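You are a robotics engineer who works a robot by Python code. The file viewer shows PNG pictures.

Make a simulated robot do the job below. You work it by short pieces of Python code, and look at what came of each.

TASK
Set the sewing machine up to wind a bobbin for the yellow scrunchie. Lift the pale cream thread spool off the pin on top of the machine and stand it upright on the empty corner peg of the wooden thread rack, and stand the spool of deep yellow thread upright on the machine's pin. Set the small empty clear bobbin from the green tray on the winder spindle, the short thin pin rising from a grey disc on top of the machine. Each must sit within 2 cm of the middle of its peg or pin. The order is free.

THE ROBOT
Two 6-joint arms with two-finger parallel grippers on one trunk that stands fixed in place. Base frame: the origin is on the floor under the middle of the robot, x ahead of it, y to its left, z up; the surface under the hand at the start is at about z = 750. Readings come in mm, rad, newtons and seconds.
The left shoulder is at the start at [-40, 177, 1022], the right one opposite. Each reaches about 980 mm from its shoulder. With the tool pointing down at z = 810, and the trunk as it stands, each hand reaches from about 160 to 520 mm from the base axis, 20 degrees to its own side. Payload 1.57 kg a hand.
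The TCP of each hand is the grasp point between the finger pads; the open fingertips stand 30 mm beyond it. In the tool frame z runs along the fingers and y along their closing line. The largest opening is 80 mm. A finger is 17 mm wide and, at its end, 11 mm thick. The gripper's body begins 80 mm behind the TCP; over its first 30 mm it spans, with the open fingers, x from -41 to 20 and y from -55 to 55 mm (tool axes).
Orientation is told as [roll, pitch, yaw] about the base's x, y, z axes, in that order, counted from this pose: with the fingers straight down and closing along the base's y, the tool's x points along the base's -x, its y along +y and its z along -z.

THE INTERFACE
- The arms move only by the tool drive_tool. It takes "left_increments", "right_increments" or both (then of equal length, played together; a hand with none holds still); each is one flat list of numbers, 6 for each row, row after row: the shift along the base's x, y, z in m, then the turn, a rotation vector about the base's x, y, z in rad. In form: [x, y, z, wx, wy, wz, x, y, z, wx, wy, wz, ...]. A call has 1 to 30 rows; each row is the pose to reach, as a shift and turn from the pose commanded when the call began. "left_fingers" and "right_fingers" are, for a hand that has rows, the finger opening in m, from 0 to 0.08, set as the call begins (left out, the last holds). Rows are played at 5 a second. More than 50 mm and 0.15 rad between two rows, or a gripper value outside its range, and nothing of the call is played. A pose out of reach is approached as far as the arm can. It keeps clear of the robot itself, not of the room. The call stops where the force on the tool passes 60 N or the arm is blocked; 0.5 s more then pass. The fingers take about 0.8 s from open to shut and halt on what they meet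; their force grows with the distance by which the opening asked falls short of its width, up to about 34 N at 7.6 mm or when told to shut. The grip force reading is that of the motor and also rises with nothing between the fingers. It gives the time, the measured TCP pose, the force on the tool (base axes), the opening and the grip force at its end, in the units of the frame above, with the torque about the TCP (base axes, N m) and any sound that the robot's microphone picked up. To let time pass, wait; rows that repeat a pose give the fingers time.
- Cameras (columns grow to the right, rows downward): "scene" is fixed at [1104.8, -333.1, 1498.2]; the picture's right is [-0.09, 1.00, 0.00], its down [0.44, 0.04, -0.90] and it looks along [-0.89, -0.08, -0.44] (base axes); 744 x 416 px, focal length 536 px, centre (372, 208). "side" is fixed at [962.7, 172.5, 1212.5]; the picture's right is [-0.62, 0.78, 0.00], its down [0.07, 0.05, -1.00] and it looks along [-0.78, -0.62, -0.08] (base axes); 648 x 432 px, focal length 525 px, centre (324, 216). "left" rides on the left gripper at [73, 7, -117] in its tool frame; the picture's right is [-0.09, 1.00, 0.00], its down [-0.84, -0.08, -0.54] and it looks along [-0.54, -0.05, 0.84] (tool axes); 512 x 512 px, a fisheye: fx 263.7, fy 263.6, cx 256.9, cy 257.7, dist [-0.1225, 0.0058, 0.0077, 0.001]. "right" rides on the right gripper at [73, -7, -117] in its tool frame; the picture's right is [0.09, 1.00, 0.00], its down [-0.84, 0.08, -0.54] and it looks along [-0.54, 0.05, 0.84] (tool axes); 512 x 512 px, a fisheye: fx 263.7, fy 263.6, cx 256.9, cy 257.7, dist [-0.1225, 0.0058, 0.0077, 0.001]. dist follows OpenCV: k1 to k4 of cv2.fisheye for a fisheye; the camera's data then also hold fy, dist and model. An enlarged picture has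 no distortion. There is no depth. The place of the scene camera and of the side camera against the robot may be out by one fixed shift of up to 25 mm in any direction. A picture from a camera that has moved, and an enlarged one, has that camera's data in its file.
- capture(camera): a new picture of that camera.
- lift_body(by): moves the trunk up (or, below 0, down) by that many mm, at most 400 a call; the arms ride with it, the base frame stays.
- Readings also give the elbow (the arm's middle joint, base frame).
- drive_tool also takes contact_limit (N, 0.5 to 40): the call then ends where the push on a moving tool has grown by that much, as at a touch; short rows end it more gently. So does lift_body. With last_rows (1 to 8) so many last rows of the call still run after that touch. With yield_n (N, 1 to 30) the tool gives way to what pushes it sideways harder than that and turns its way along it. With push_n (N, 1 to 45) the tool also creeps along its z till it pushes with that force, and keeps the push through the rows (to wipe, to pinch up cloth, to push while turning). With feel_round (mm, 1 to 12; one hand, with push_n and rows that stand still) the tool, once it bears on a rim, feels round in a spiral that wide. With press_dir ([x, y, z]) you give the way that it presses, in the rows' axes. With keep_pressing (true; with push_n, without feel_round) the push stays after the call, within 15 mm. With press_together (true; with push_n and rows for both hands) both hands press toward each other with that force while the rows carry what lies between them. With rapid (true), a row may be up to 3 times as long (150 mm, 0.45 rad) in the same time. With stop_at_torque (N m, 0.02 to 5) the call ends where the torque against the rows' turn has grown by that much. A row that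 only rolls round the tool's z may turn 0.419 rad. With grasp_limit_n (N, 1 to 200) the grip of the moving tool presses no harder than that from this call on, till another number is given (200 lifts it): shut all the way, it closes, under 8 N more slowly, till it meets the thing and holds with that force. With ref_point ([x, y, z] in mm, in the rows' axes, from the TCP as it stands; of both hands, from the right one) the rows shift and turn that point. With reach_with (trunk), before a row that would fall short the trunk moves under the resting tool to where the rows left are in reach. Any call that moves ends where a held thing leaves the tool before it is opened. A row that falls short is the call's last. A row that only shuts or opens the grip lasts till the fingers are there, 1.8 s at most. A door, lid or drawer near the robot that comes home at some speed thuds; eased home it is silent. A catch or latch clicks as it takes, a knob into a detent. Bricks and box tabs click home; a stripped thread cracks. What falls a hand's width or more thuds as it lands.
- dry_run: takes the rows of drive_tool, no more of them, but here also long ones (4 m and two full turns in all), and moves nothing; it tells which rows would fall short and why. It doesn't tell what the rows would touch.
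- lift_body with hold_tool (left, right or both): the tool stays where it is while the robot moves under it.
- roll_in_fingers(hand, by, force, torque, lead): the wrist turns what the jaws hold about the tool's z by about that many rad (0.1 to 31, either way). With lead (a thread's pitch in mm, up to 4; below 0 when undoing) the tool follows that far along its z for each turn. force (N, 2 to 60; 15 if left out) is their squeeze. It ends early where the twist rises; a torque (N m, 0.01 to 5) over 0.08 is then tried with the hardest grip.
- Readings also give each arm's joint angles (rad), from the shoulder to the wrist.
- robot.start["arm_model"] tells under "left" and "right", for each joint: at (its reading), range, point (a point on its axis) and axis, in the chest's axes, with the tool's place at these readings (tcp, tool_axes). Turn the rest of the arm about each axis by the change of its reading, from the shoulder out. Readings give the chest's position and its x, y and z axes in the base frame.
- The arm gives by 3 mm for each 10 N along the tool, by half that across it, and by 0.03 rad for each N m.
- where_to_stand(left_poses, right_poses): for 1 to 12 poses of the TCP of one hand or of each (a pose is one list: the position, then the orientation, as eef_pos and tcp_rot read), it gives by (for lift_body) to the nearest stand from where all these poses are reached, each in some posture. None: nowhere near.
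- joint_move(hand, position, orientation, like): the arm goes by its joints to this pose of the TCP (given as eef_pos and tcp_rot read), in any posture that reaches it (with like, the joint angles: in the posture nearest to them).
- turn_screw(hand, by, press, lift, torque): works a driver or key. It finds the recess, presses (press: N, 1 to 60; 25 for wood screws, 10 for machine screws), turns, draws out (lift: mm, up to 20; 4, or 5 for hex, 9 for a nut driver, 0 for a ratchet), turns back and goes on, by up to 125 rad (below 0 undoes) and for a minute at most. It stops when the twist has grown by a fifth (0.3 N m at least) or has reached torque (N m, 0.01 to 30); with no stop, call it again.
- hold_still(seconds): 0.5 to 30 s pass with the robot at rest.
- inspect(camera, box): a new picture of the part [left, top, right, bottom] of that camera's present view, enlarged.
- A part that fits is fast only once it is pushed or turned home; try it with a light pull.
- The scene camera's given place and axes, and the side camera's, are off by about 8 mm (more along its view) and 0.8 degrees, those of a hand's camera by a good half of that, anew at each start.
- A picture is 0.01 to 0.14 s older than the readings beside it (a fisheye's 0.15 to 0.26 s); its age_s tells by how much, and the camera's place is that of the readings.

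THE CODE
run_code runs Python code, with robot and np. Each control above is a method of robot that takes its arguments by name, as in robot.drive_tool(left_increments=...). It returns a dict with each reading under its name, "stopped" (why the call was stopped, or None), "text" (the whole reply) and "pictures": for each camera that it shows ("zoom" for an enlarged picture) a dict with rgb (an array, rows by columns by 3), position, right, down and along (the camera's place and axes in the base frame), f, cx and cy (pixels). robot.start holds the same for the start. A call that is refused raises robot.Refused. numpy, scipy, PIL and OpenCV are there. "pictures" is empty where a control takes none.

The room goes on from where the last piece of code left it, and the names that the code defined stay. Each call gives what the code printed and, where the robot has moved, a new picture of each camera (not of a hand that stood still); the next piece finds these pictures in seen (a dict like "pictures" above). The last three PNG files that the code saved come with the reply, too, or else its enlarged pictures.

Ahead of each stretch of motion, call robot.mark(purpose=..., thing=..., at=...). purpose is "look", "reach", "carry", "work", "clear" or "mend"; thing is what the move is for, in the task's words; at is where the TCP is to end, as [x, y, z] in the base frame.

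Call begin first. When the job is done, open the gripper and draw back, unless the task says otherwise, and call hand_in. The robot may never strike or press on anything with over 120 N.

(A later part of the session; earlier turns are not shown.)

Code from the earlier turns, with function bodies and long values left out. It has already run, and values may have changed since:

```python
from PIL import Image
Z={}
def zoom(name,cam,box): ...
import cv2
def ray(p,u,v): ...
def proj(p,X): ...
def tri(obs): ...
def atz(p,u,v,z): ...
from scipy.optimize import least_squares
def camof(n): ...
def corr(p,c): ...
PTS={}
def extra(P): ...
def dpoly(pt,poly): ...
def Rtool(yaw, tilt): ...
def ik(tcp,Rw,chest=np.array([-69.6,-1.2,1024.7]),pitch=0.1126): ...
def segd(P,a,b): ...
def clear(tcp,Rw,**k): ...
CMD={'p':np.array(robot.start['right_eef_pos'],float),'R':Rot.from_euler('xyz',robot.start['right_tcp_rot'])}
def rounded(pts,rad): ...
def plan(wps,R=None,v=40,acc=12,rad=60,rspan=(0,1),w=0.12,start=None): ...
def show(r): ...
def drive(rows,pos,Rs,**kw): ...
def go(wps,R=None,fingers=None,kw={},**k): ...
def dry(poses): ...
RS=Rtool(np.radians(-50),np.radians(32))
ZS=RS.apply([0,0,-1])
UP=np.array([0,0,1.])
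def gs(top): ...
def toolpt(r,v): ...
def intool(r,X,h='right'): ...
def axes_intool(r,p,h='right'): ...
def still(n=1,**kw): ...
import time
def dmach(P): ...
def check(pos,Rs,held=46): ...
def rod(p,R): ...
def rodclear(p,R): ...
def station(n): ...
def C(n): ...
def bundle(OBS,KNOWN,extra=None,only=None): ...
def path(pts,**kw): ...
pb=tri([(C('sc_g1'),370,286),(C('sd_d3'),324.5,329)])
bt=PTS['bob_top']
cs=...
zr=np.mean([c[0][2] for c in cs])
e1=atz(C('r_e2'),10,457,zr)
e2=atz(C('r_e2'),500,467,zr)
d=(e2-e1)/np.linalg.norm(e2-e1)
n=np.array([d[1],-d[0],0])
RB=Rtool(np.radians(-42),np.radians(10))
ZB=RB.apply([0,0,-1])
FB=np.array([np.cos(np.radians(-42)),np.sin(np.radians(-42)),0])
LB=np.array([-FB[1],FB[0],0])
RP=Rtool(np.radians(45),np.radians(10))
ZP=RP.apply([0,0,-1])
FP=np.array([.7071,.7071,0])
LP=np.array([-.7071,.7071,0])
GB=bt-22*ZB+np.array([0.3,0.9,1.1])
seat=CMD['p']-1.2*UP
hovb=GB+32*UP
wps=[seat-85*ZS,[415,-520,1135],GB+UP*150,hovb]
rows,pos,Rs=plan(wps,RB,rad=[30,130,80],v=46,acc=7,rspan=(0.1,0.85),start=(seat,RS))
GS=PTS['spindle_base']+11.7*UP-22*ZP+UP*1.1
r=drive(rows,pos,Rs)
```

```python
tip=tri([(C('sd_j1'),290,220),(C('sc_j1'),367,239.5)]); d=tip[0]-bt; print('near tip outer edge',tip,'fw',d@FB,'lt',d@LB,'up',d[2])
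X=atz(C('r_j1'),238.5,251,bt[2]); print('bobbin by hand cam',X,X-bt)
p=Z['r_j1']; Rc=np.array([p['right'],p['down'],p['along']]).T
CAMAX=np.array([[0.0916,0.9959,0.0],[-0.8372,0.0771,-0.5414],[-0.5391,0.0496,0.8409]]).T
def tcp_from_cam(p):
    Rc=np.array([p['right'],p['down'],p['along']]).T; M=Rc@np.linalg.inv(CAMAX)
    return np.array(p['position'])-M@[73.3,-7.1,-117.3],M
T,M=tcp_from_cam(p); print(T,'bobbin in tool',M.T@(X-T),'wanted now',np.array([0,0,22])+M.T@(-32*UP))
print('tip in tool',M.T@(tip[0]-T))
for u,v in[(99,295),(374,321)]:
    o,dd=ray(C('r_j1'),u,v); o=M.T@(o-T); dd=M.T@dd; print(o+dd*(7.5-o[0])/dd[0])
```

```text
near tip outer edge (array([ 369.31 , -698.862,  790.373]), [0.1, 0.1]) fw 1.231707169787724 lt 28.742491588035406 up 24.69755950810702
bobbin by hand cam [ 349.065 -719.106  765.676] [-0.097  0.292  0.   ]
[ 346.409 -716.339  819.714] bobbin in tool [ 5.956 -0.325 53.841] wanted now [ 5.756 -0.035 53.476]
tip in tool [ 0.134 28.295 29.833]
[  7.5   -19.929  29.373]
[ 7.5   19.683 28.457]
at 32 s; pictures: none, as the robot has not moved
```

```python
GB2=CMD['p']-33.2*UP-0.2*LB
r=go([GB2],v=13,acc=5,fingers=30)
assert not r['stopped'] and abs(r['right_ft_force'][2])<4
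r=still(1,right_fingers=0.0,grasp_limit_n=15); rk=r
time.sleep(0.3)
zoom('r_k1','right',[215,195,285,265])
zoom('sd_k1','side',[145,365,195,410])
zoom('sc_k1','scene',[180,330,240,380])
```

```text
t 34.0 stopped None pos [346.2, -717.9, 785.5] rot [0.001, -0.18, -0.738] F [0.4, 0.1, -0.1] T [0.0, -0.02, -0.01] w 30.1 g 0.1
   cmd [ 346.5 -716.1  787.2] [-0.    -0.175 -0.733] q [0.965, 0.915, 0.0, 2.21, 0.136, 1.332, -0.239] el [137.1, -398.7, 1212.1] chest [-69.6, -1.2, 1024.7]
   > right joints allow a turn about the tool's z of: [3.142, -2.618]
t 35.0 stopped None pos [346.2, -717.9, 785.5] rot [0.001, -0.18, -0.738] F [0.3, 0.7, 0.9] T [0.0, -0.01, 0.02] w 19.9 g 12.5
   cmd [ 346.5 -716.1  787.2] [-0.    -0.175 -0.733] q [0.965, 0.915, 0.0, 2.21, 0.136, 1.332, -0.239] el [137.1, -398.7, 1212.1] chest [-69.6, -1.2, 1024.7]
   > right joints allow a turn about the tool's z of: [3.142, -2.618]
r_k1 (512, 512, 3) {'position': array([ 272.5, -660.3,  887.9]), 'right': array([ 0.601,  0.799, -0.016]), 'down': array([ 0.59 , -0.43 ,  0.683]), 'along': array([ 0.539, -0.42 , -0.73 ]), 'f': 1859.1, 'cx': 307.2, 'cy': 459.4, 'age_s': 0.193}
sd_k1 (432, 648, 3) {'position': array([ 962.7,  172.5, 1212.5]), 'right': array([-0.623,  0.782,  0.   ]), 'down': array([ 0.066,  0.053, -0.996]), 'along': array([-0.779, -0.621, -0.084]), 'f': 5038.4, 'cx': 1802.4, 'cy': -1430.4, 'age_s': 0.044}
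sc_k1 (416, 744, 3) {'position': array([1104.8, -333.1, 1498.2]), 'right': array([-0.09 ,  0.996,  0.   ]), 'down': array([ 0.441,  0.04 , -0.897]), 'along': array([-0.893, -0.08 , -0.443]), 'f': 4455.4, 'cx': 1719.8, 'cy': -1015.0, 'age_s': 0.053}
at 35 s; pictures: scene, right, side, r_k1.png, sd_k1.png, sc_k1.png
```

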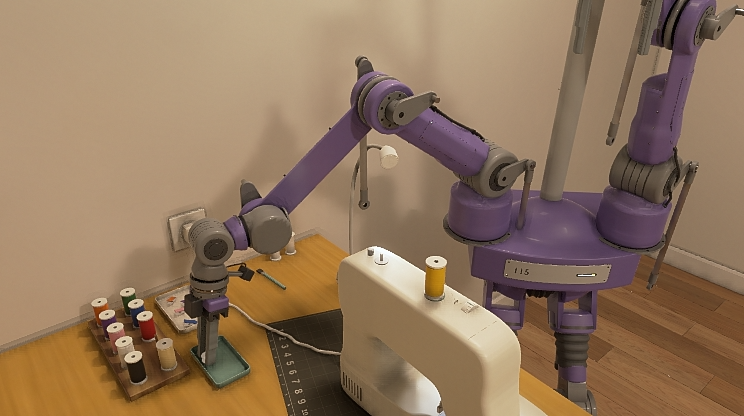

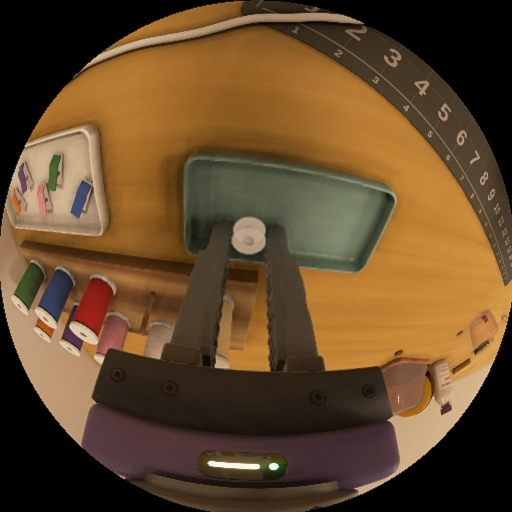

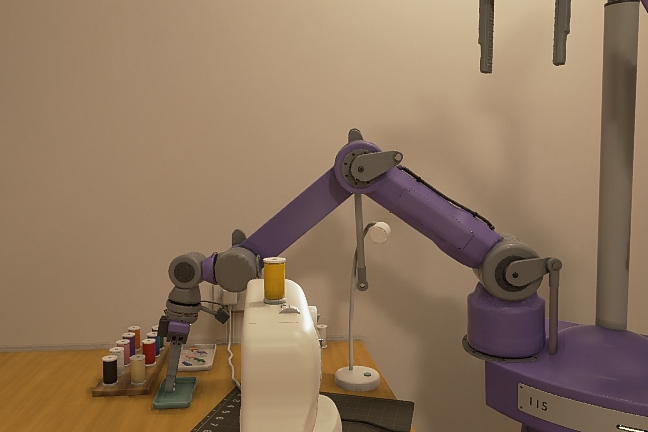

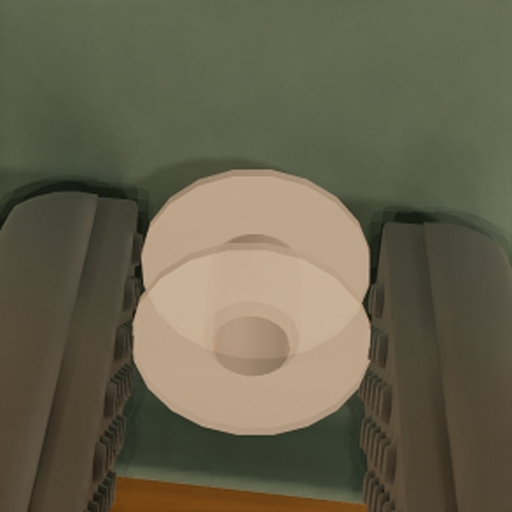

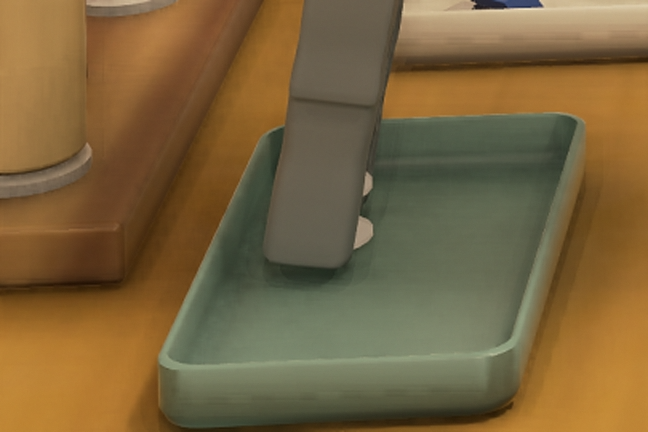

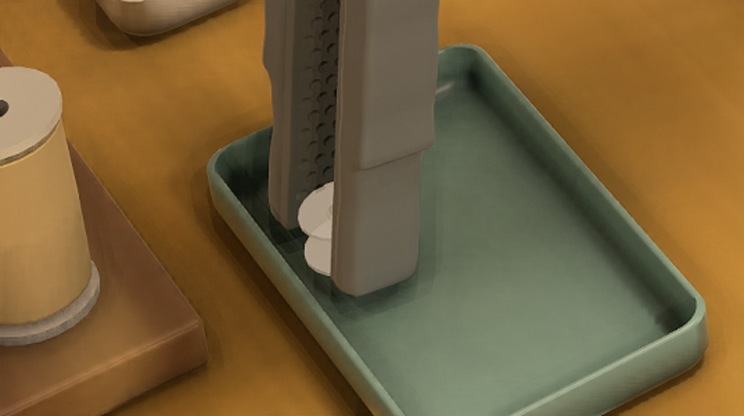

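```python
d=bt-CMD['p']; GS=PTS['spindle_base']+11.7*UP-((d@FB)*FP+(d@LB)*LP+d[2]*UP); print(GS)
hovs=GS+30*UP
wps=[CMD['p']+150*UP,[374,-520,1125],hovs+20*UP,hovs]
rows,pos,Rs=plan(wps,RP,rad=[100,100,16],v=44,acc=7,rspan=(0.12,0.92),w=0.13); check(pos,Rs,held=34)
txt=robot.dry_run(right_increments=[float(x) for x in rows.ravel()])['text']; print(txt)
assert 'every row is in reach' in txt and min(dmach(p-34*UP) for p in pos)>20
robot.mark(purpose='carry',thing='small empty clear bobbin',at=[float(x) for x in GS])
r=drive(rows,pos,Rs); rl=r
time.sleep(0.5)
zoom('r_l1','right',[205,160,300,265])
zoom('sd_l1','side',[245,225,305,295])
zoom('sc_l1','scene',[355,220,410,275])
```

```text
[ 396.482 -382.627 1065.945]
[ 346. -716.  790.] held 257 cam 215 body 229 wrist 177 fore 162 lamp [ 76.19 114.62]
[ 346. -716.  799.] held 257 cam 215 body 229 wrist 177 fore 164 lamp [ 79.85 117.2 ]
[ 346. -716.  814.] held 257 cam 215 body 229 wrist 177 fore 167 lamp [ 85.74 121.63]
[ 346. -716.  835.] held 257 cam 215 body 230 wrist 178 fore 173 lamp [ 93.46 128.08]
[ 347. -715.  862.] held 255 cam 216 body 233 wrist 183 fore 181 lamp [102.86 136.78]
[ 347. -709.  895.] held 250 cam 221 body 232 wrist 194 fore 194 lamp [113.98 147.72]
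[ 349. -698.  931.] held 238 cam 222 body 225 wrist 207 fore 207 lamp [127.17 160.93]
[ 352. -680.  964.] held 220 cam 219 body 210 wrist 221 fore 221 lamp [140.5 174.6]
[ 355. -656.  994.] held 197 cam 215 body 192 wrist 234 fore 234 lamp [153.49 188.32]
[ 359. -630. 1020.] held 170 cam 211 body 175 wrist 246 fore 246 lamp [165.55 201.93]
[ 362. -602. 1046.] held 143 cam 210 body 164 wrist 261 fore 262 lamp [175.87 216.06]
[ 366. -575. 1071.] held 115 cam 212 body 160 wrist 277 fore 279 lamp [184.58 230.66]
[ 371. -545. 1094.] held 89 cam 213 body 160 wrist 291 fore 294 lamp [192.25 244.81]
[ 376. -511. 1111.] held 68 cam 212 body 163 wrist 300 fore 306 lamp [199.03 257.7 ]
[ 381. -475. 1120.] held 56 cam 207 body 164 wrist 303 fore 312 lamp [204.88 268.08]
[ 387. -442. 1120.] held 51 cam 197 body 164 wrist 302 fore 311 lamp [208.98 273.83]
[ 391. -416. 1118.] held 49 cam 190 body 162 wrist 300 fore 309 lamp [211.63 277.57]
[ 394. -395. 1117.] held 48 cam 186 body 160 wrist 298 fore 308 lamp [213.81 280.61]
[ 396. -384. 1108.] held 39 cam 176 body 152 wrist 289 fore 299 lamp [214.77 278.09]
[ 396. -383. 1099.] held 30 cam 167 body 143 wrist 281 fore 291 lamp [214.71 273.46]
[ 396. -383. 1096.] held 27 cam 164 body 140 wrist 278 fore 288 lamp [214.64 271.78]
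every row is in reach
t 39.6 stopped None pos [395.0, -383.8, 1095.2] rot [-0.001, -0.177, 0.781] F [-1.0, 1.5, -0.6] T [-0.03, -0.04, -0.06] w 19.8 g 12.7
   cmd [ 396.5 -382.6 1095.9] [ 0.    -0.175  0.785] q [0.56, 0.068, 0.0, 1.597, 0.232, 1.436, -1.363] el [16.3, -189.5, 1359.4] chest [-69.6, -1.1, 1024.7]
   > right joints allow a turn about the tool's z of: [4.363, -1.571]
r_l1 (512, 512, 3) {'position': array([ 334. , -453.4, 1198.8]), 'right': array([-0.765,  0.644, -0.017]), 'down': array([0.464, 0.569, 0.679]), 'along': array([ 0.447,  0.512, -0.734]), 'f': 1184.4, 'cx': 277.9, 'cy': 478.4, 'age_s': 0.188}
sd_l1 (432, 648, 3) {'position': array([ 962.7,  172.5, 1212.5]), 'right': array([-0.623,  0.782,  0.   ]), 'down': array([ 0.066,  0.053, -0.996]), 'along': array([-0.779, -0.621, -0.084]), 'f': 3239.0, 'cx': 626.4, 'cy': -55.5, 'age_s': 0.04}
sc_l1 (416, 744, 3) {'position': array([1104.8, -333.1, 1498.2]), 'right': array([-0.09 ,  0.996,  0.   ]), 'down': array([ 0.441,  0.04 , -0.897]), 'along': array([-0.893, -0.08 , -0.443]), 'f': 4050.4, 'cx': 292.6, 'cy': -90.8, 'age_s': 0.049}
at 40 s; pictures: scene, right, side, r_l1.png, sd_l1.png, sc_l1.png
```

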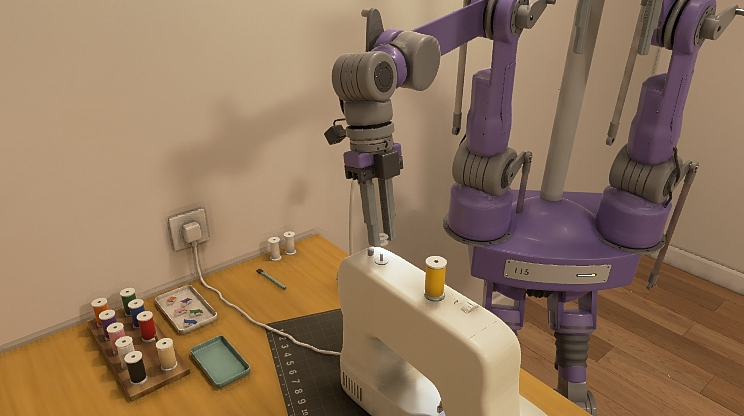

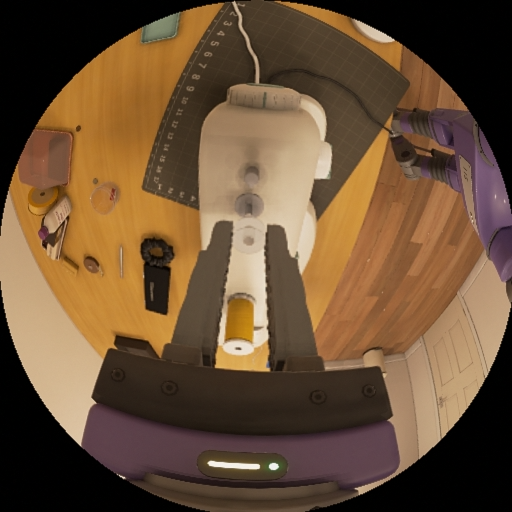

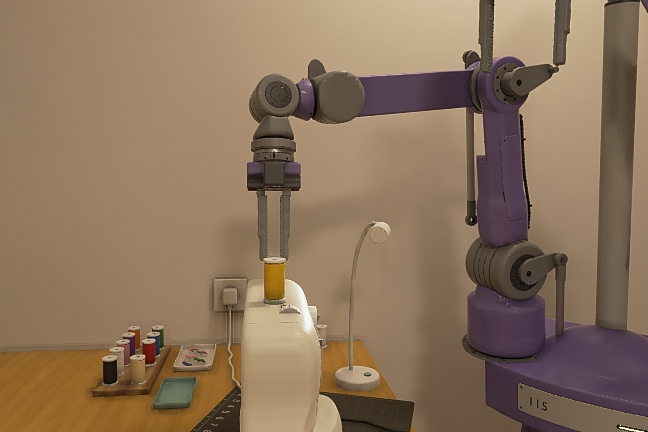

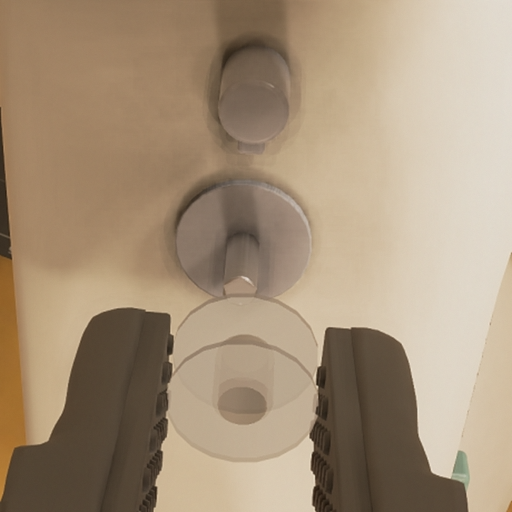

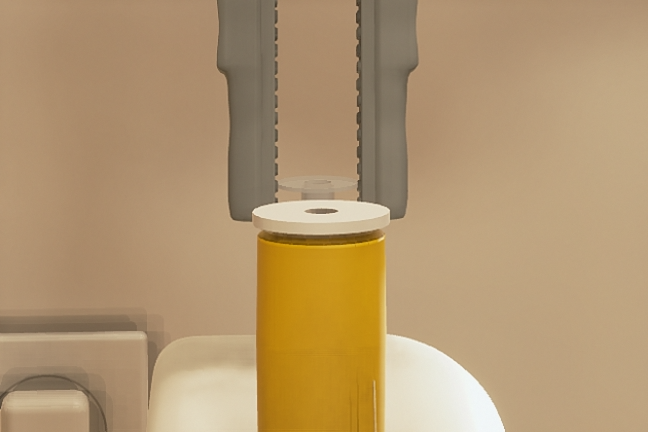

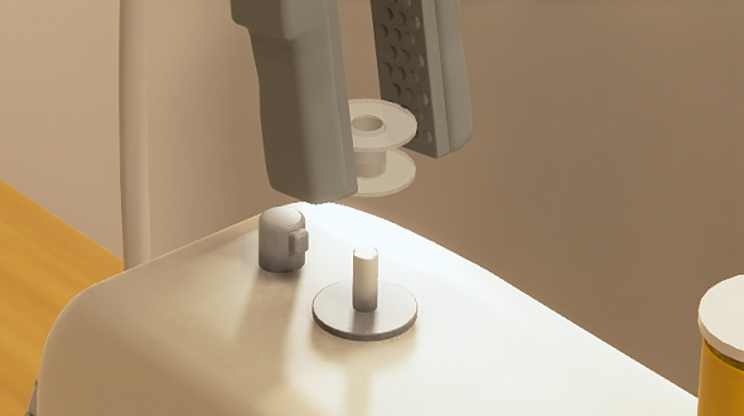

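```python
zoom('r_l2','right',[220,188,280,258])
zoom('sc_l2','scene',[366,228,398,268])
zoom('sd_l2','side',[258,243,290,267])
```

```text
r_l2 (512, 512, 3) {'position': array([ 334. , -453.4, 1198.8]), 'right': array([-0.765,  0.644, -0.017]), 'down': array([0.464, 0.569, 0.679]), 'along': array([ 0.447,  0.512, -0.734]), 'f': 1847.8, 'cx': 306.9, 'cy': 509.7, 'age_s': 0.188}
sc_l2 (416, 744, 3) {'position': array([1104.8, -333.1, 1498.2]), 'right': array([-0.09 ,  0.996,  0.   ]), 'down': array([ 0.441,  0.04 , -0.897]), 'along': array([-0.893, -0.08 , -0.443]), 'f': 5569.3, 'cx': 268.0, 'cy': -208.0, 'age_s': 0.049}
sd_l2 (432, 648, 3) {'position': array([ 962.7,  172.5, 1212.5]), 'right': array([-0.623,  0.782,  0.   ]), 'down': array([ 0.066,  0.053, -0.996]), 'along': array([-0.779, -0.621, -0.084]), 'f': 8397.4, 'cx': 1124.0, 'cy': -408.0, 'age_s': 0.04}
at 40 s; pictures: r_l2.png, sc_l2.png, sd_l2.png
```

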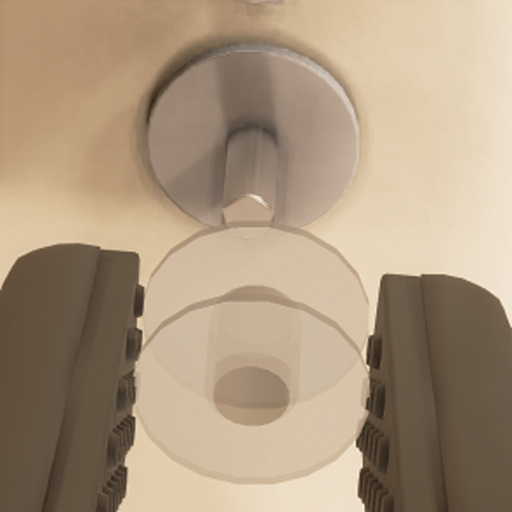

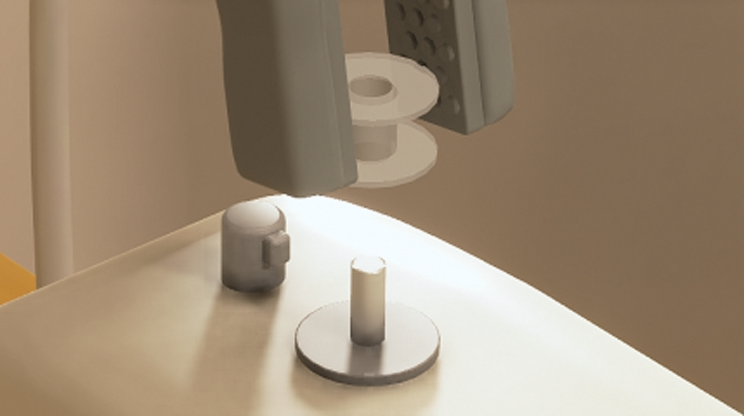

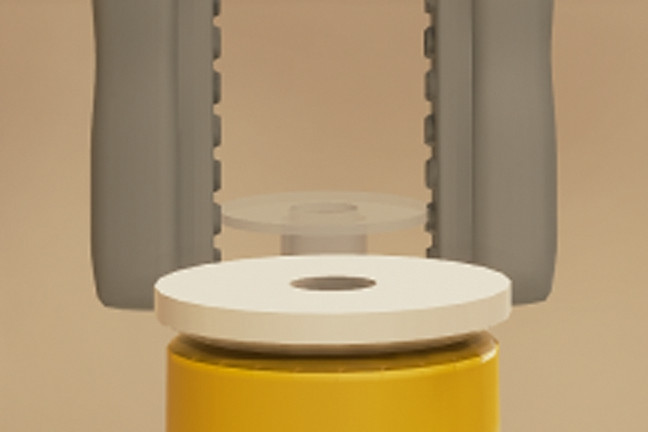

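```python
bh=tri([(C('r_l2'),251.5,396),(C('sc_l2'),370.5,86),(C('sd_l2'),325,208)])
st=tri([(C('r_l2'),247.5,215),(C('sc_l2'),368,265),(C('sd_d3'),309.2,138)])
sb=tri([(C('r_l2'),252.5,147),(C('sc_l2'),367.5,338),(C('sd_d3'),309,196)])
print(bh,st,sb)
for s in(st,sb):
    d=bh[0]-s[0]; print('fw',round(d@FP,2),'lt',round(d@LP,2),'up',round(d[2],2))
# fixed cameras only
bh2=tri([(C('sc_l2'),370.5,86),(C('sd_l2'),325,208)]); st2=tri([(C('sc_l2'),368,265),(C('sd_d3'),309.2,138)]); d=bh2[0]-st2[0]; print('fixed',d@FP,d@LP,d[2])
# overlay for the bobbin's lean
def overlay(n,circs):
    im=cv2.resize(Z[n]['rgb'],None,fx=2,fy=2,interpolation=cv2.INTER_CUBIC).copy(); p=C(n)
    for X,rad in circs:
        for a in np.linspace(0,2*np.pi,48,endpoint=False):
            u=proj(p,X+rad*np.array([np.cos(a),np.sin(a),0]))*2; cv2.circle(im,(int(round(u[0])),int(round(u[1]))),1,(255,0,0),-1)
    Image.fromarray(im).save('ov_'+n+'.png')
cc=[(bh[0],10.25),(bh[0],3.15),(bh[0]-11.7*UP,10.25),(sb[0],11),(st[0],2.55)]
overlay('r_l2',cc); overlay('sc_l2',cc)
```

```text
(array([ 398.124, -379.951, 1075.537]), [0.3, 0.4, 0.4]) (array([ 400.38 , -379.903, 1045.609]), [0.3, 0.4, 0.4]) (array([ 400.513, -379.842, 1032.96 ]), [0.2, 0.3, 0.3])
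fw -1.63 lt 1.56 up 29.93
fw -1.77 lt 1.61 up 42.58
fixed -1.6874162169330686 1.619912200565671 29.918049458467976
at 40 s; pictures: ov_r_l2.png, ov_sc_l2.png
```

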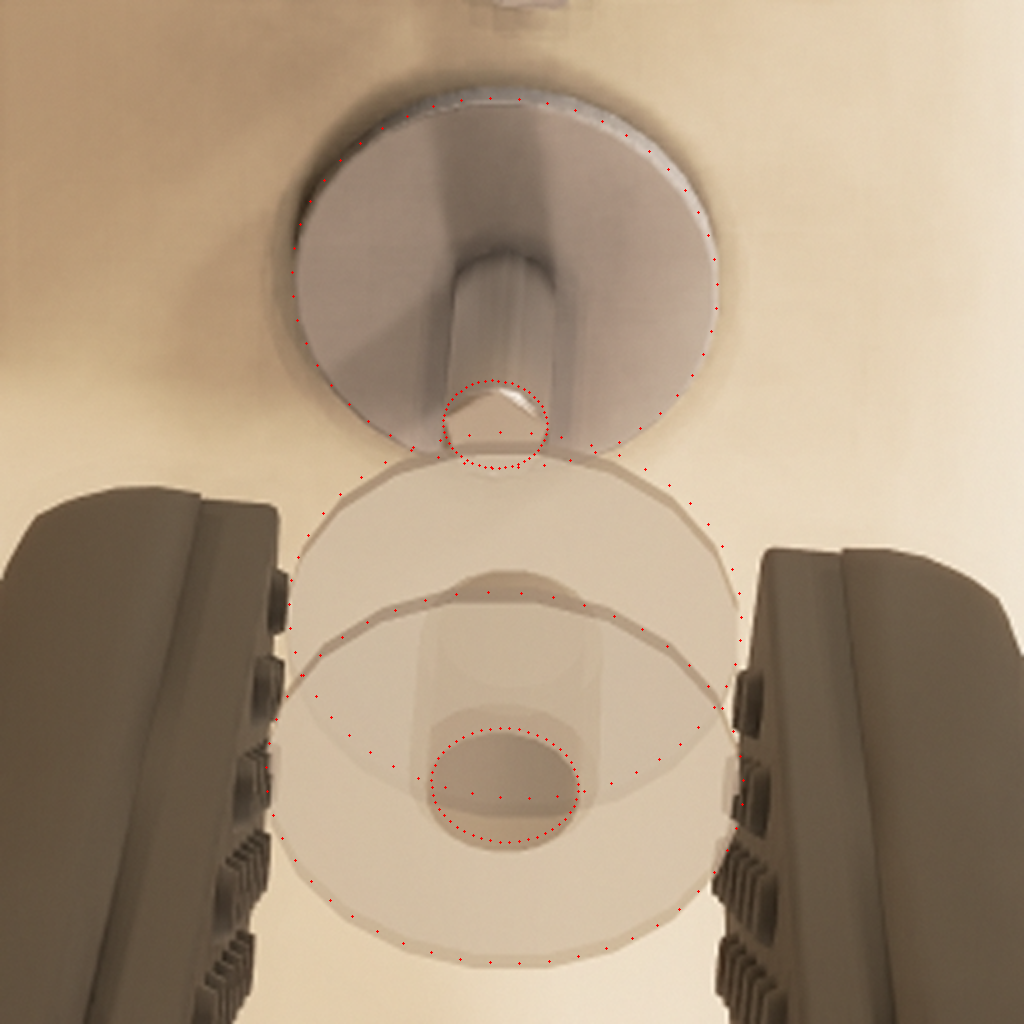

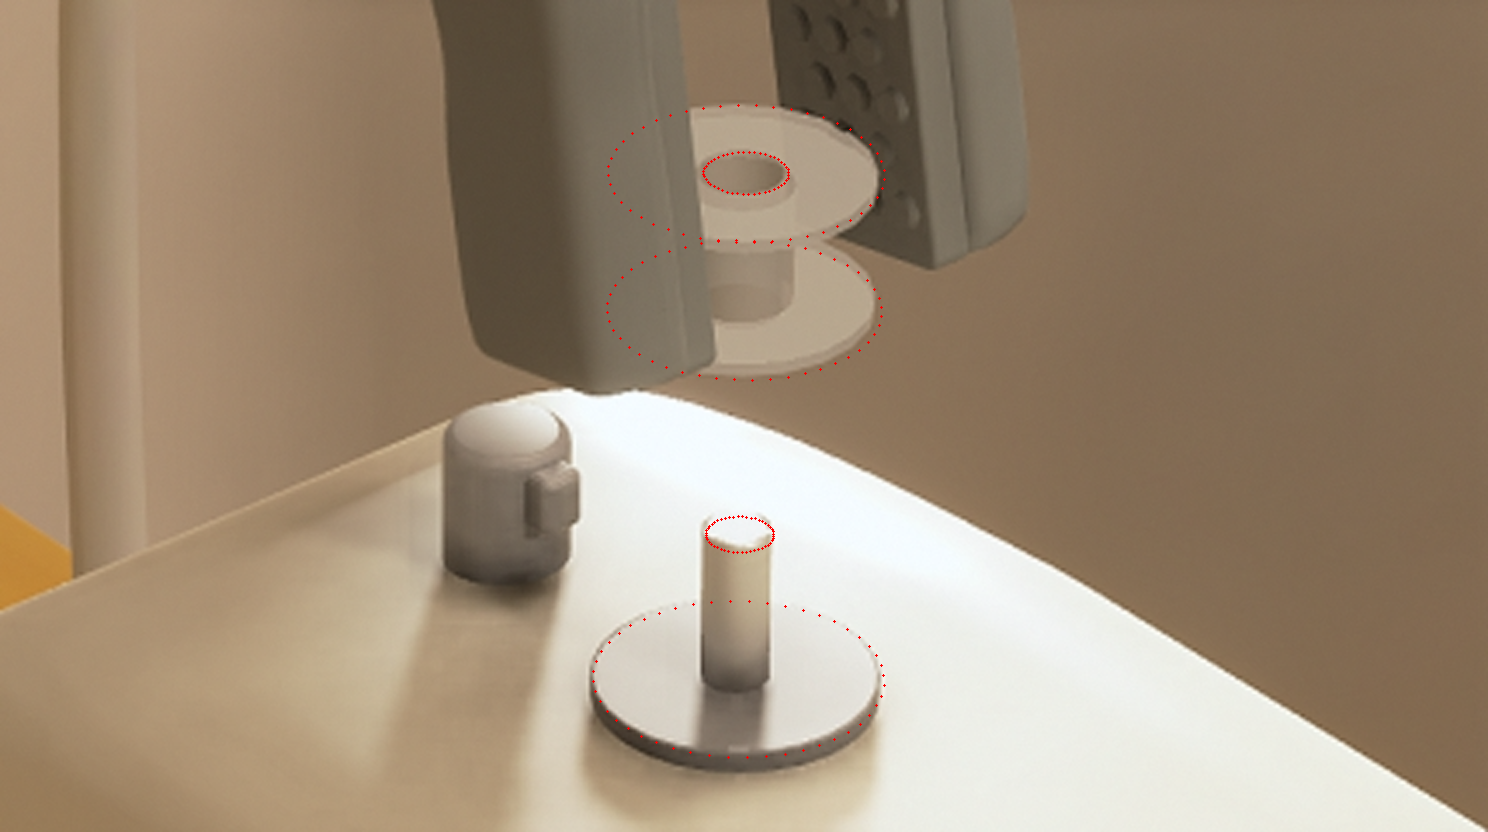

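```python
H2=CMD['p'].copy(); lat=1.55*FP-1.6*LP
r=path([H2+lat*f-d*UP for f,d in[(0.35,2.5),(0.8,7.5),(1,12.5),(1,15)]]); rm=r
time.sleep(0.6)
zoom('r_m2','right',[220,188,280,258])
zoom('sc_m2','scene',[366,228,398,268])
zoom('sd_m2','side',[258,243,290,267])
```

```text
t 40.6 stopped None pos [399.2, -383.0, 1079.9] rot [-0.001, -0.177, 0.781] F [-0.4, -0.4, -0.6] T [-0.02, 0.0, -0.01] w 19.8 g 12.3
   cmd [ 398.7 -382.7 1080.9] [ 0.    -0.175  0.785] q [0.555, 0.08, 0.0, 1.642, 0.232, 1.436, -1.358] el [21.6, -189.2, 1359.5] chest [-69.5, -1.2, 1024.7]
   > right joints allow a turn about the tool's z of: [4.363, -1.571]
r_m2 (512, 512, 3) {'position': array([ 336.7, -452.7, 1183.3]), 'right': array([-0.764,  0.645, -0.016]), 'down': array([0.465, 0.568, 0.679]), 'along': array([ 0.447,  0.511, -0.734]), 'f': 1847.8, 'cx': 306.9, 'cy': 509.7, 'age_s': 0.2}
sc_m2 (416, 744, 3) {'position': array([1104.8, -333.1, 1498.2]), 'right': array([-0.09 ,  0.996,  0.   ]), 'down': array([ 0.441,  0.04 , -0.897]), 'along': array([-0.893, -0.08 , -0.443]), 'f': 5569.3, 'cx': 268.0, 'cy': -208.0, 'age_s': 0.094}
sd_m2 (432, 648, 3) {'position': array([ 962.7,  172.5, 1212.5]), 'right': array([-0.623,  0.782,  0.   ]), 'down': array([ 0.066,  0.053, -0.996]), 'along': array([-0.779, -0.621, -0.084]), 'f': 8397.4, 'cx': 1124.0, 'cy': -408.0, 'age_s': 0.085}
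at 41 s; pictures: scene, right, side, r_m2.png, sc_m2.png, sd_m2.png
```

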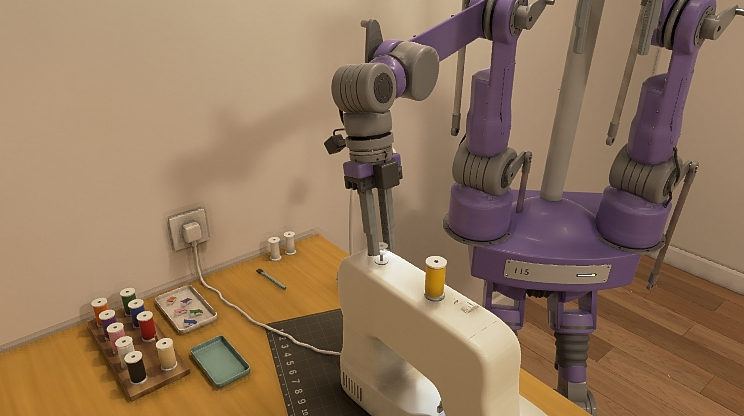

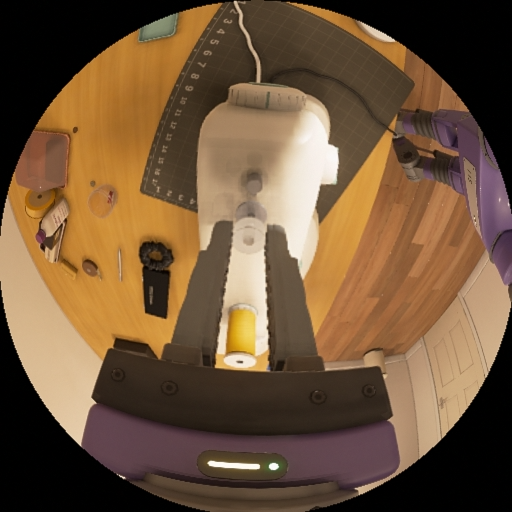

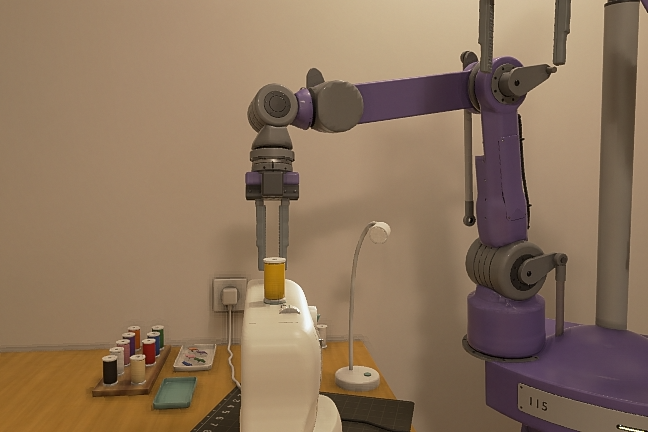

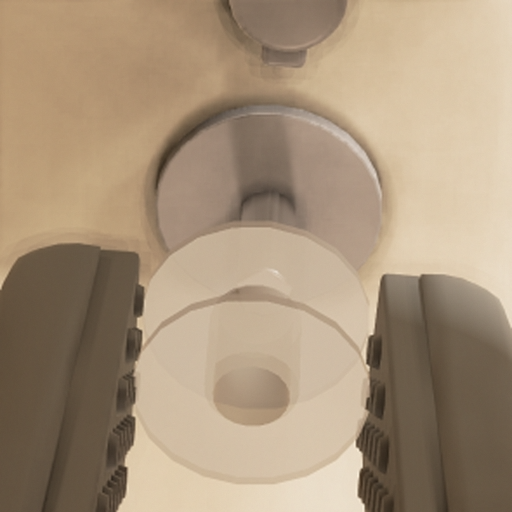

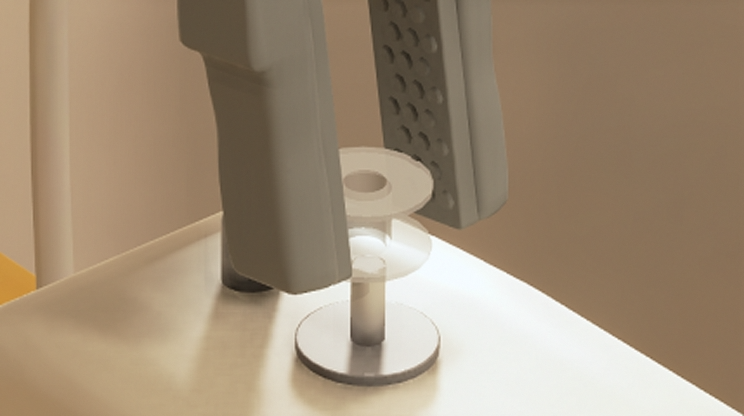

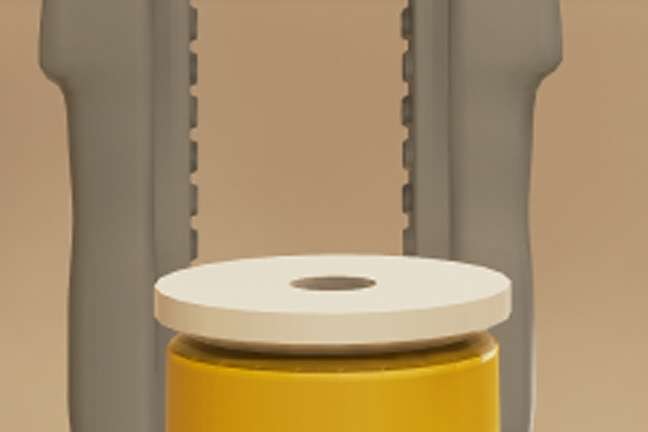

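```python
bh=tri([(C('sc_m2'),365.5,181),(C('sd_m2'),301.7,208+153)]); d=bh[0]-st2[0]; print('fixed',bh,d@FP,d@LP,d[2])
# hand camera only: disc against the bobbin, in both looks
for n,(ul,ur,vr) in {'r_l2':(147,358,51),'r_m2':(157,382,112)}.items():
    p=C(n); zb={'r_l2':bh2[0][2],'r_m2':bh[0][2]}[n]; b=atz(p,251.5,396,zb)
    def f(x):
        X=np.r_[x[:2],sb[0][2]]; U=np.array([proj(p,X+x[2]*np.array([np.cos(a),np.sin(a),0])) for a in np.linspace(0,6.2832,360)])
        return [U[:,0].min()-ul,U[:,0].max()-ur,U[:,1].min()-vr]
    x=least_squares(f,[400,-380,11]).x; d=b-np.r_[x[:2],sb[0][2]]; print(n,x,'fw',d@FP,'lt',d@LP,d[2])
```

```text
fixed (array([ 400.249, -380.69 , 1060.619]), [0.1, 0.1]) 0.17557162682797953 -0.7107723975877209 15.397281954772325
r_l2 [ 400.586 -379.696   10.924] fw -1.2347963405917288 lt 1.5236807057111212 42.180230090132
r_m2 [ 399.979 -379.433   10.851] fw 0.5085129819900303 lt -0.5988590251233921 27.659462586436348
at 41 s; pictures: none, as the robot has not moved
```

```python
H3=CMD['p'].copy(); lat=-0.4*FP+0.6*LP
r=path([H3+lat-d*UP for d in[0.8,2.0,3.2,4.4,5.8,8.3,11,13.4,15,16.0]],contact_limit=3); rn=r
time.sleep(0.5)
zoom('r_n2','right',[220,188,280,258])
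zoom('sc_n2','scene',[366,228,398,268])
```

```text
t 42.8 stopped None pos [397.9, -381.9, 1064.3] rot [-0.001, -0.179, 0.781] F [-0.5, -0.6, -0.4] T [0.0, -0.01, 0.01] w 19.8 g 12.2
   cmd [ 398.  -382.5 1064.9] [ 0.    -0.175  0.785] q [0.552, 0.089, 0.0, 1.691, 0.232, 1.435, -1.354] el [22.4, -191.7, 1356.6] chest [-69.6, -1.2, 1024.7]
   > right joints allow a turn about the tool's z of: [4.363, -1.571]
r_n2 (512, 512, 3) {'position': array([ 337.9, -451.8, 1167.5]), 'right': array([-0.765,  0.643, -0.018]), 'down': array([0.462, 0.57 , 0.679]), 'along': array([ 0.448,  0.512, -0.734]), 'f': 1847.8, 'cx': 306.9, 'cy': 509.7, 'age_s': 0.19}
sc_n2 (416, 744, 3) {'position': array([1104.8, -333.1, 1498.2]), 'right': array([-0.09 ,  0.996,  0.   ]), 'down': array([ 0.441,  0.04 , -0.897]), 'along': array([-0.893, -0.08 , -0.443]), 'f': 5569.3, 'cx': 268.0, 'cy': -208.0, 'age_s': 0.084}
at 43 s; pictures: scene, right, side, r_n2.png, sc_n2.png
```

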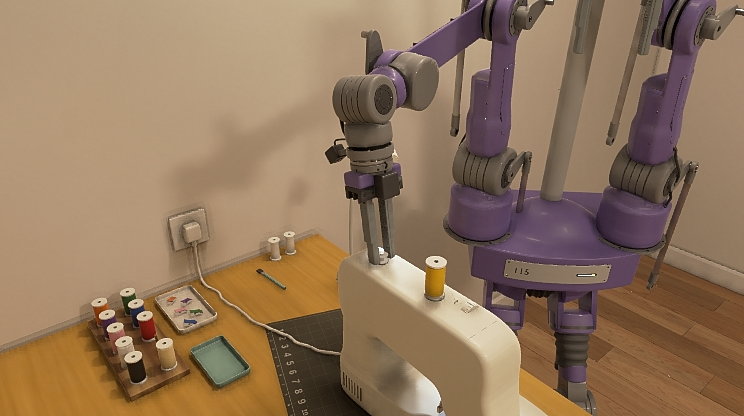

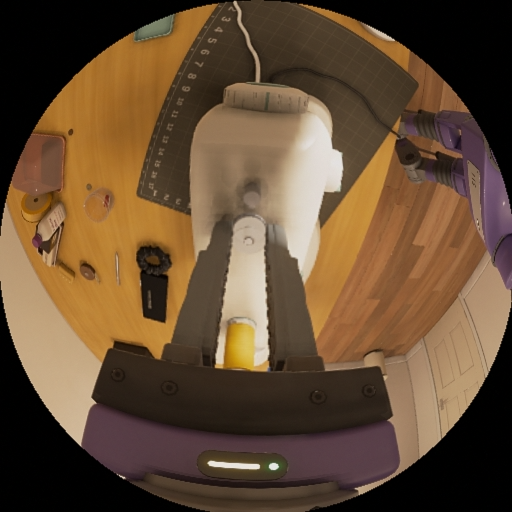

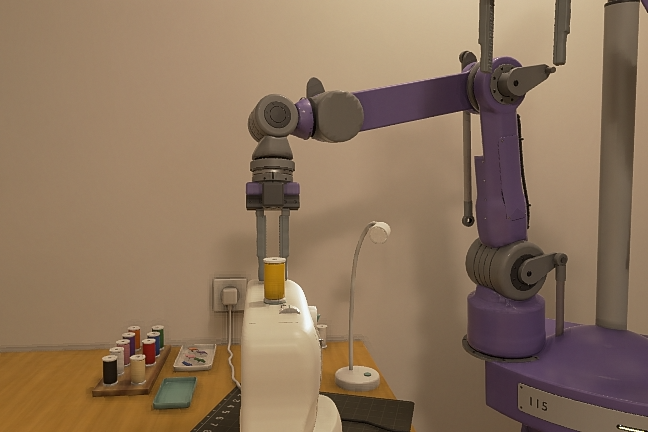

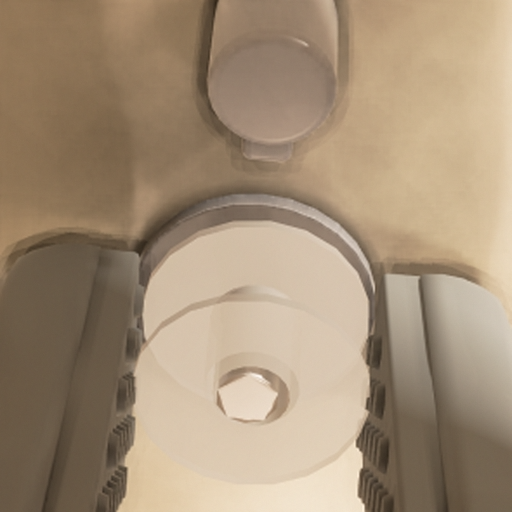

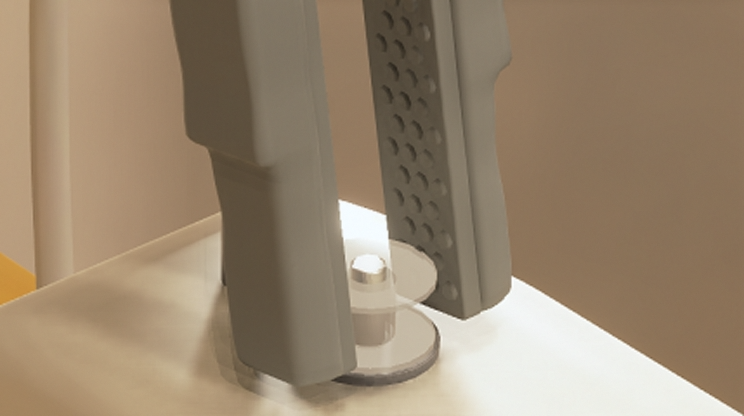

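```python
end=CMD['p']+np.array([-45,-25,175])
robot.mark(purpose='clear',thing='small empty clear bobbin',at=[float(x) for x in end])
r=still(1,right_fingers=0.036)
assert r['right_width']>33
r=go([CMD['p']+60*UP,end],rad=40,v=40,acc=9,fingers=80)
time.sleep(0.5)
zoom('sc_z1','scene',[350,230,490,330])
zoom('sc_z2','scene',[80,275,200,405])
zoom('sd_z1','side',[230,250,340,330])
```

```text
t 43.6 stopped None pos [398.3, -382.3, 1063.4] rot [-0.001, -0.179, 0.781] F [0.7, 0.0, -0.7] T [0.03, -0.03, 0.01] w 35.5 g 0.0
   cmd [ 398.  -382.5 1064.9] [ 0.    -0.175  0.785] q [0.552, 0.089, 0.0, 1.695, 0.232, 1.435, -1.354] el [23.7, -193.4, 1360.2] chest [-69.6, -1.2, 1024.7]
   > right joints allow a turn about the tool's z of: [4.363, -1.571]
t 45.9 stopped None pos [353.7, -409.1, 1240.0] rot [-0.001, -0.179, 0.781] F [0.8, -0.8, 0.3] T [0.01, 0.03, 0.02] w 79.7 g 0.0
   cmd [ 353.  -407.5 1239.9] [ 0.    -0.175  0.785] q [0.689, 0.056, 0.0, 1.15, 0.248, 1.468, -1.491] el [13.1, -189.3, 1362.6] chest [-69.6, -1.3, 1024.7]
   > right joints allow a turn about the tool's z of: [4.363, -1.396]
sc_z1 (416, 744, 3) {'position': array([1104.8, -333.1, 1498.2]), 'right': array([-0.09 ,  0.996,  0.   ]), 'down': array([ 0.441,  0.04 , -0.897]), 'along': array([-0.893, -0.08 , -0.443]), 'f': 2227.7, 'cx': 172.3, 'cy': -91.5, 'age_s': 0.036}
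sc_z2 (416, 744, 3) {'position': array([1104.8, -333.1, 1498.2]), 'right': array([-0.09 ,  0.996,  0.   ]), 'down': array([ 0.441,  0.04 , -0.897]), 'along': array([-0.893, -0.08 , -0.443]), 'f': 1713.6, 'cx': 1114.4, 'cy': -214.4, 'age_s': 0.036}
sd_z1 (432, 648, 3) {'position': array([ 962.7,  172.5, 1212.5]), 'right': array([-0.623,  0.782,  0.   ]), 'down': array([ 0.066,  0.053, -0.996]), 'along': array([-0.779, -0.621, -0.084]), 'f': 2834.1, 'cx': 534.6, 'cy': -183.6, 'age_s': 0.094}
at 46 s; pictures: scene, right, side, sc_z1.png, sc_z2.png, sd_z1.png
```

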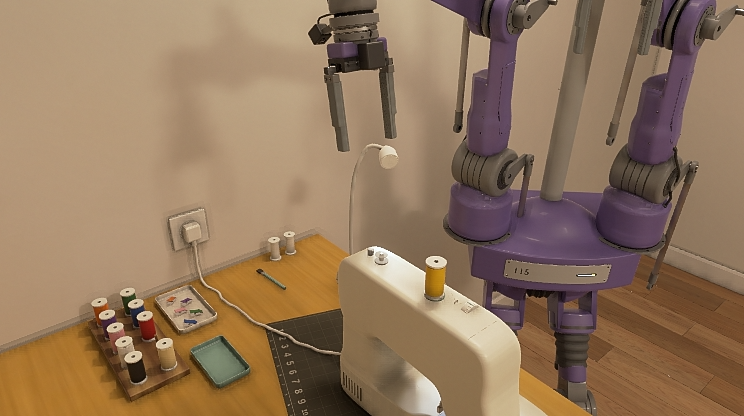

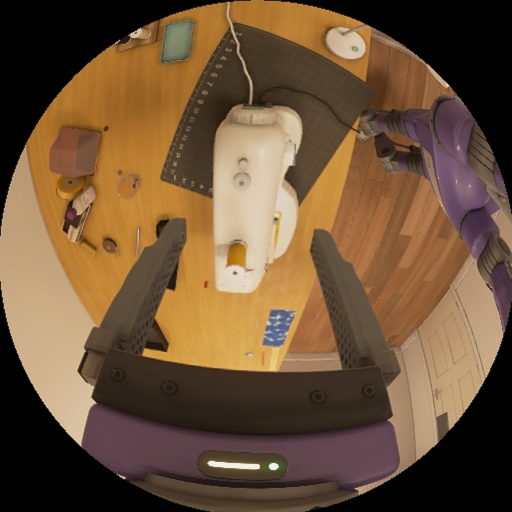

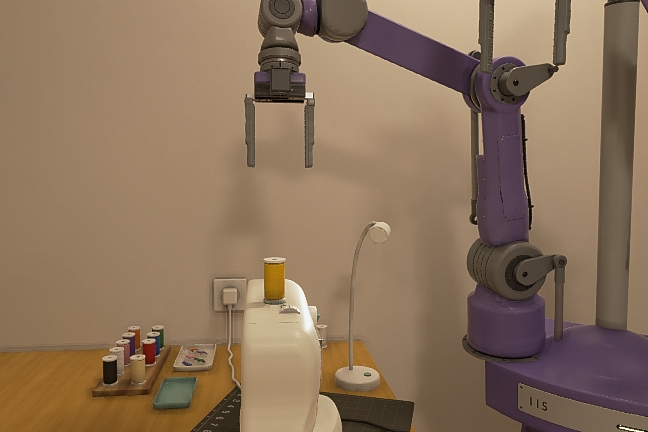

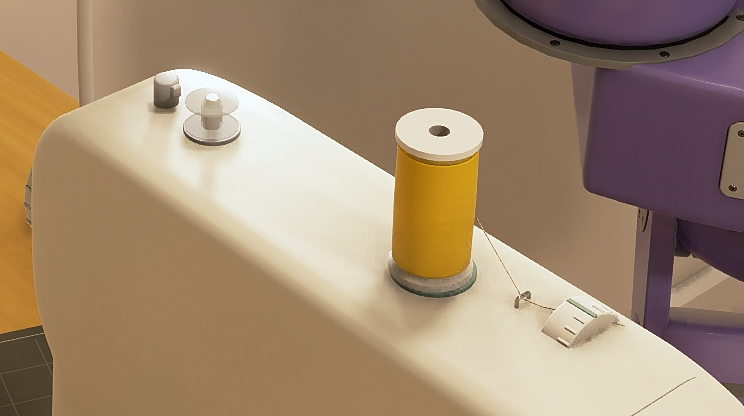

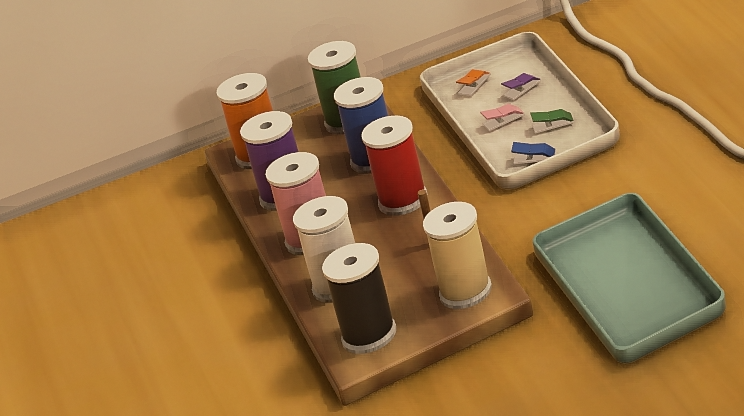

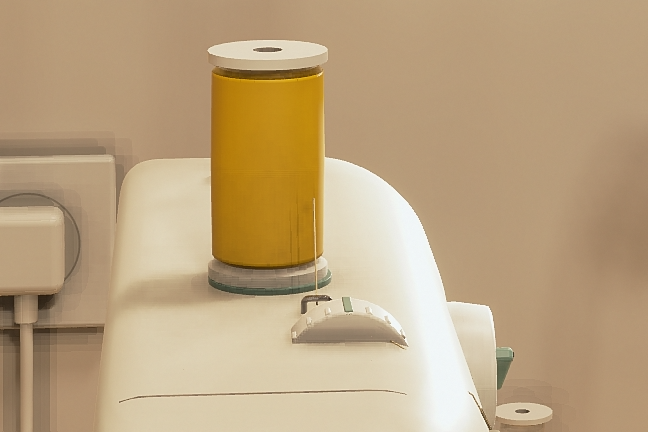

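```python
y=tri([(C('sc_z1'),439.5,130.5),(C('sd_z1'),267.5,49.5)])[0]; print('yellow vs pin',y-pb[0])
c=tri([(C('sc_z2'),450,218),(C('sd_j1'),93,78.5)])[0]; print('cream vs peg',c-PTS['peg_base'])
print('bobbin vs spindle',atz(C('sc_z1'),212,102,PTS['spindle_base'][2]+11.6)-PTS['spindle_base'])
zoom('sd_lamp3','side',[320,205,410,400])
```

```text
yellow vs pin [-0.672 -0.825 54.633]
cream vs peg [ 0.821  0.319 55.246]
bobbin vs spindle [ 0.804 -0.116 11.6  ]
sd_lamp3 (432, 648, 3) {'position': array([ 962.7,  172.5, 1212.5]), 'right': array([-0.623,  0.782,  0.   ]), 'down': array([ 0.066,  0.053, -0.996]), 'along': array([-0.779, -0.621, -0.084]), 'f': 1162.7, 'cx': 233.2, 'cy': 24.4, 'age_s': 0.094}
at 46 s; pictures: sd_lamp3.png
```

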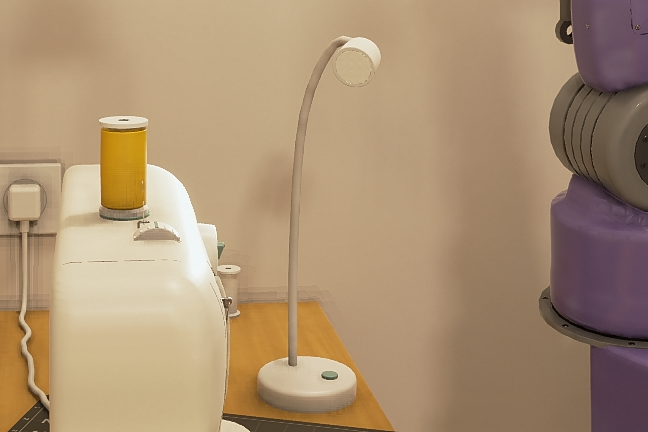

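Request:
hand_in()

```text
Handed in.
```

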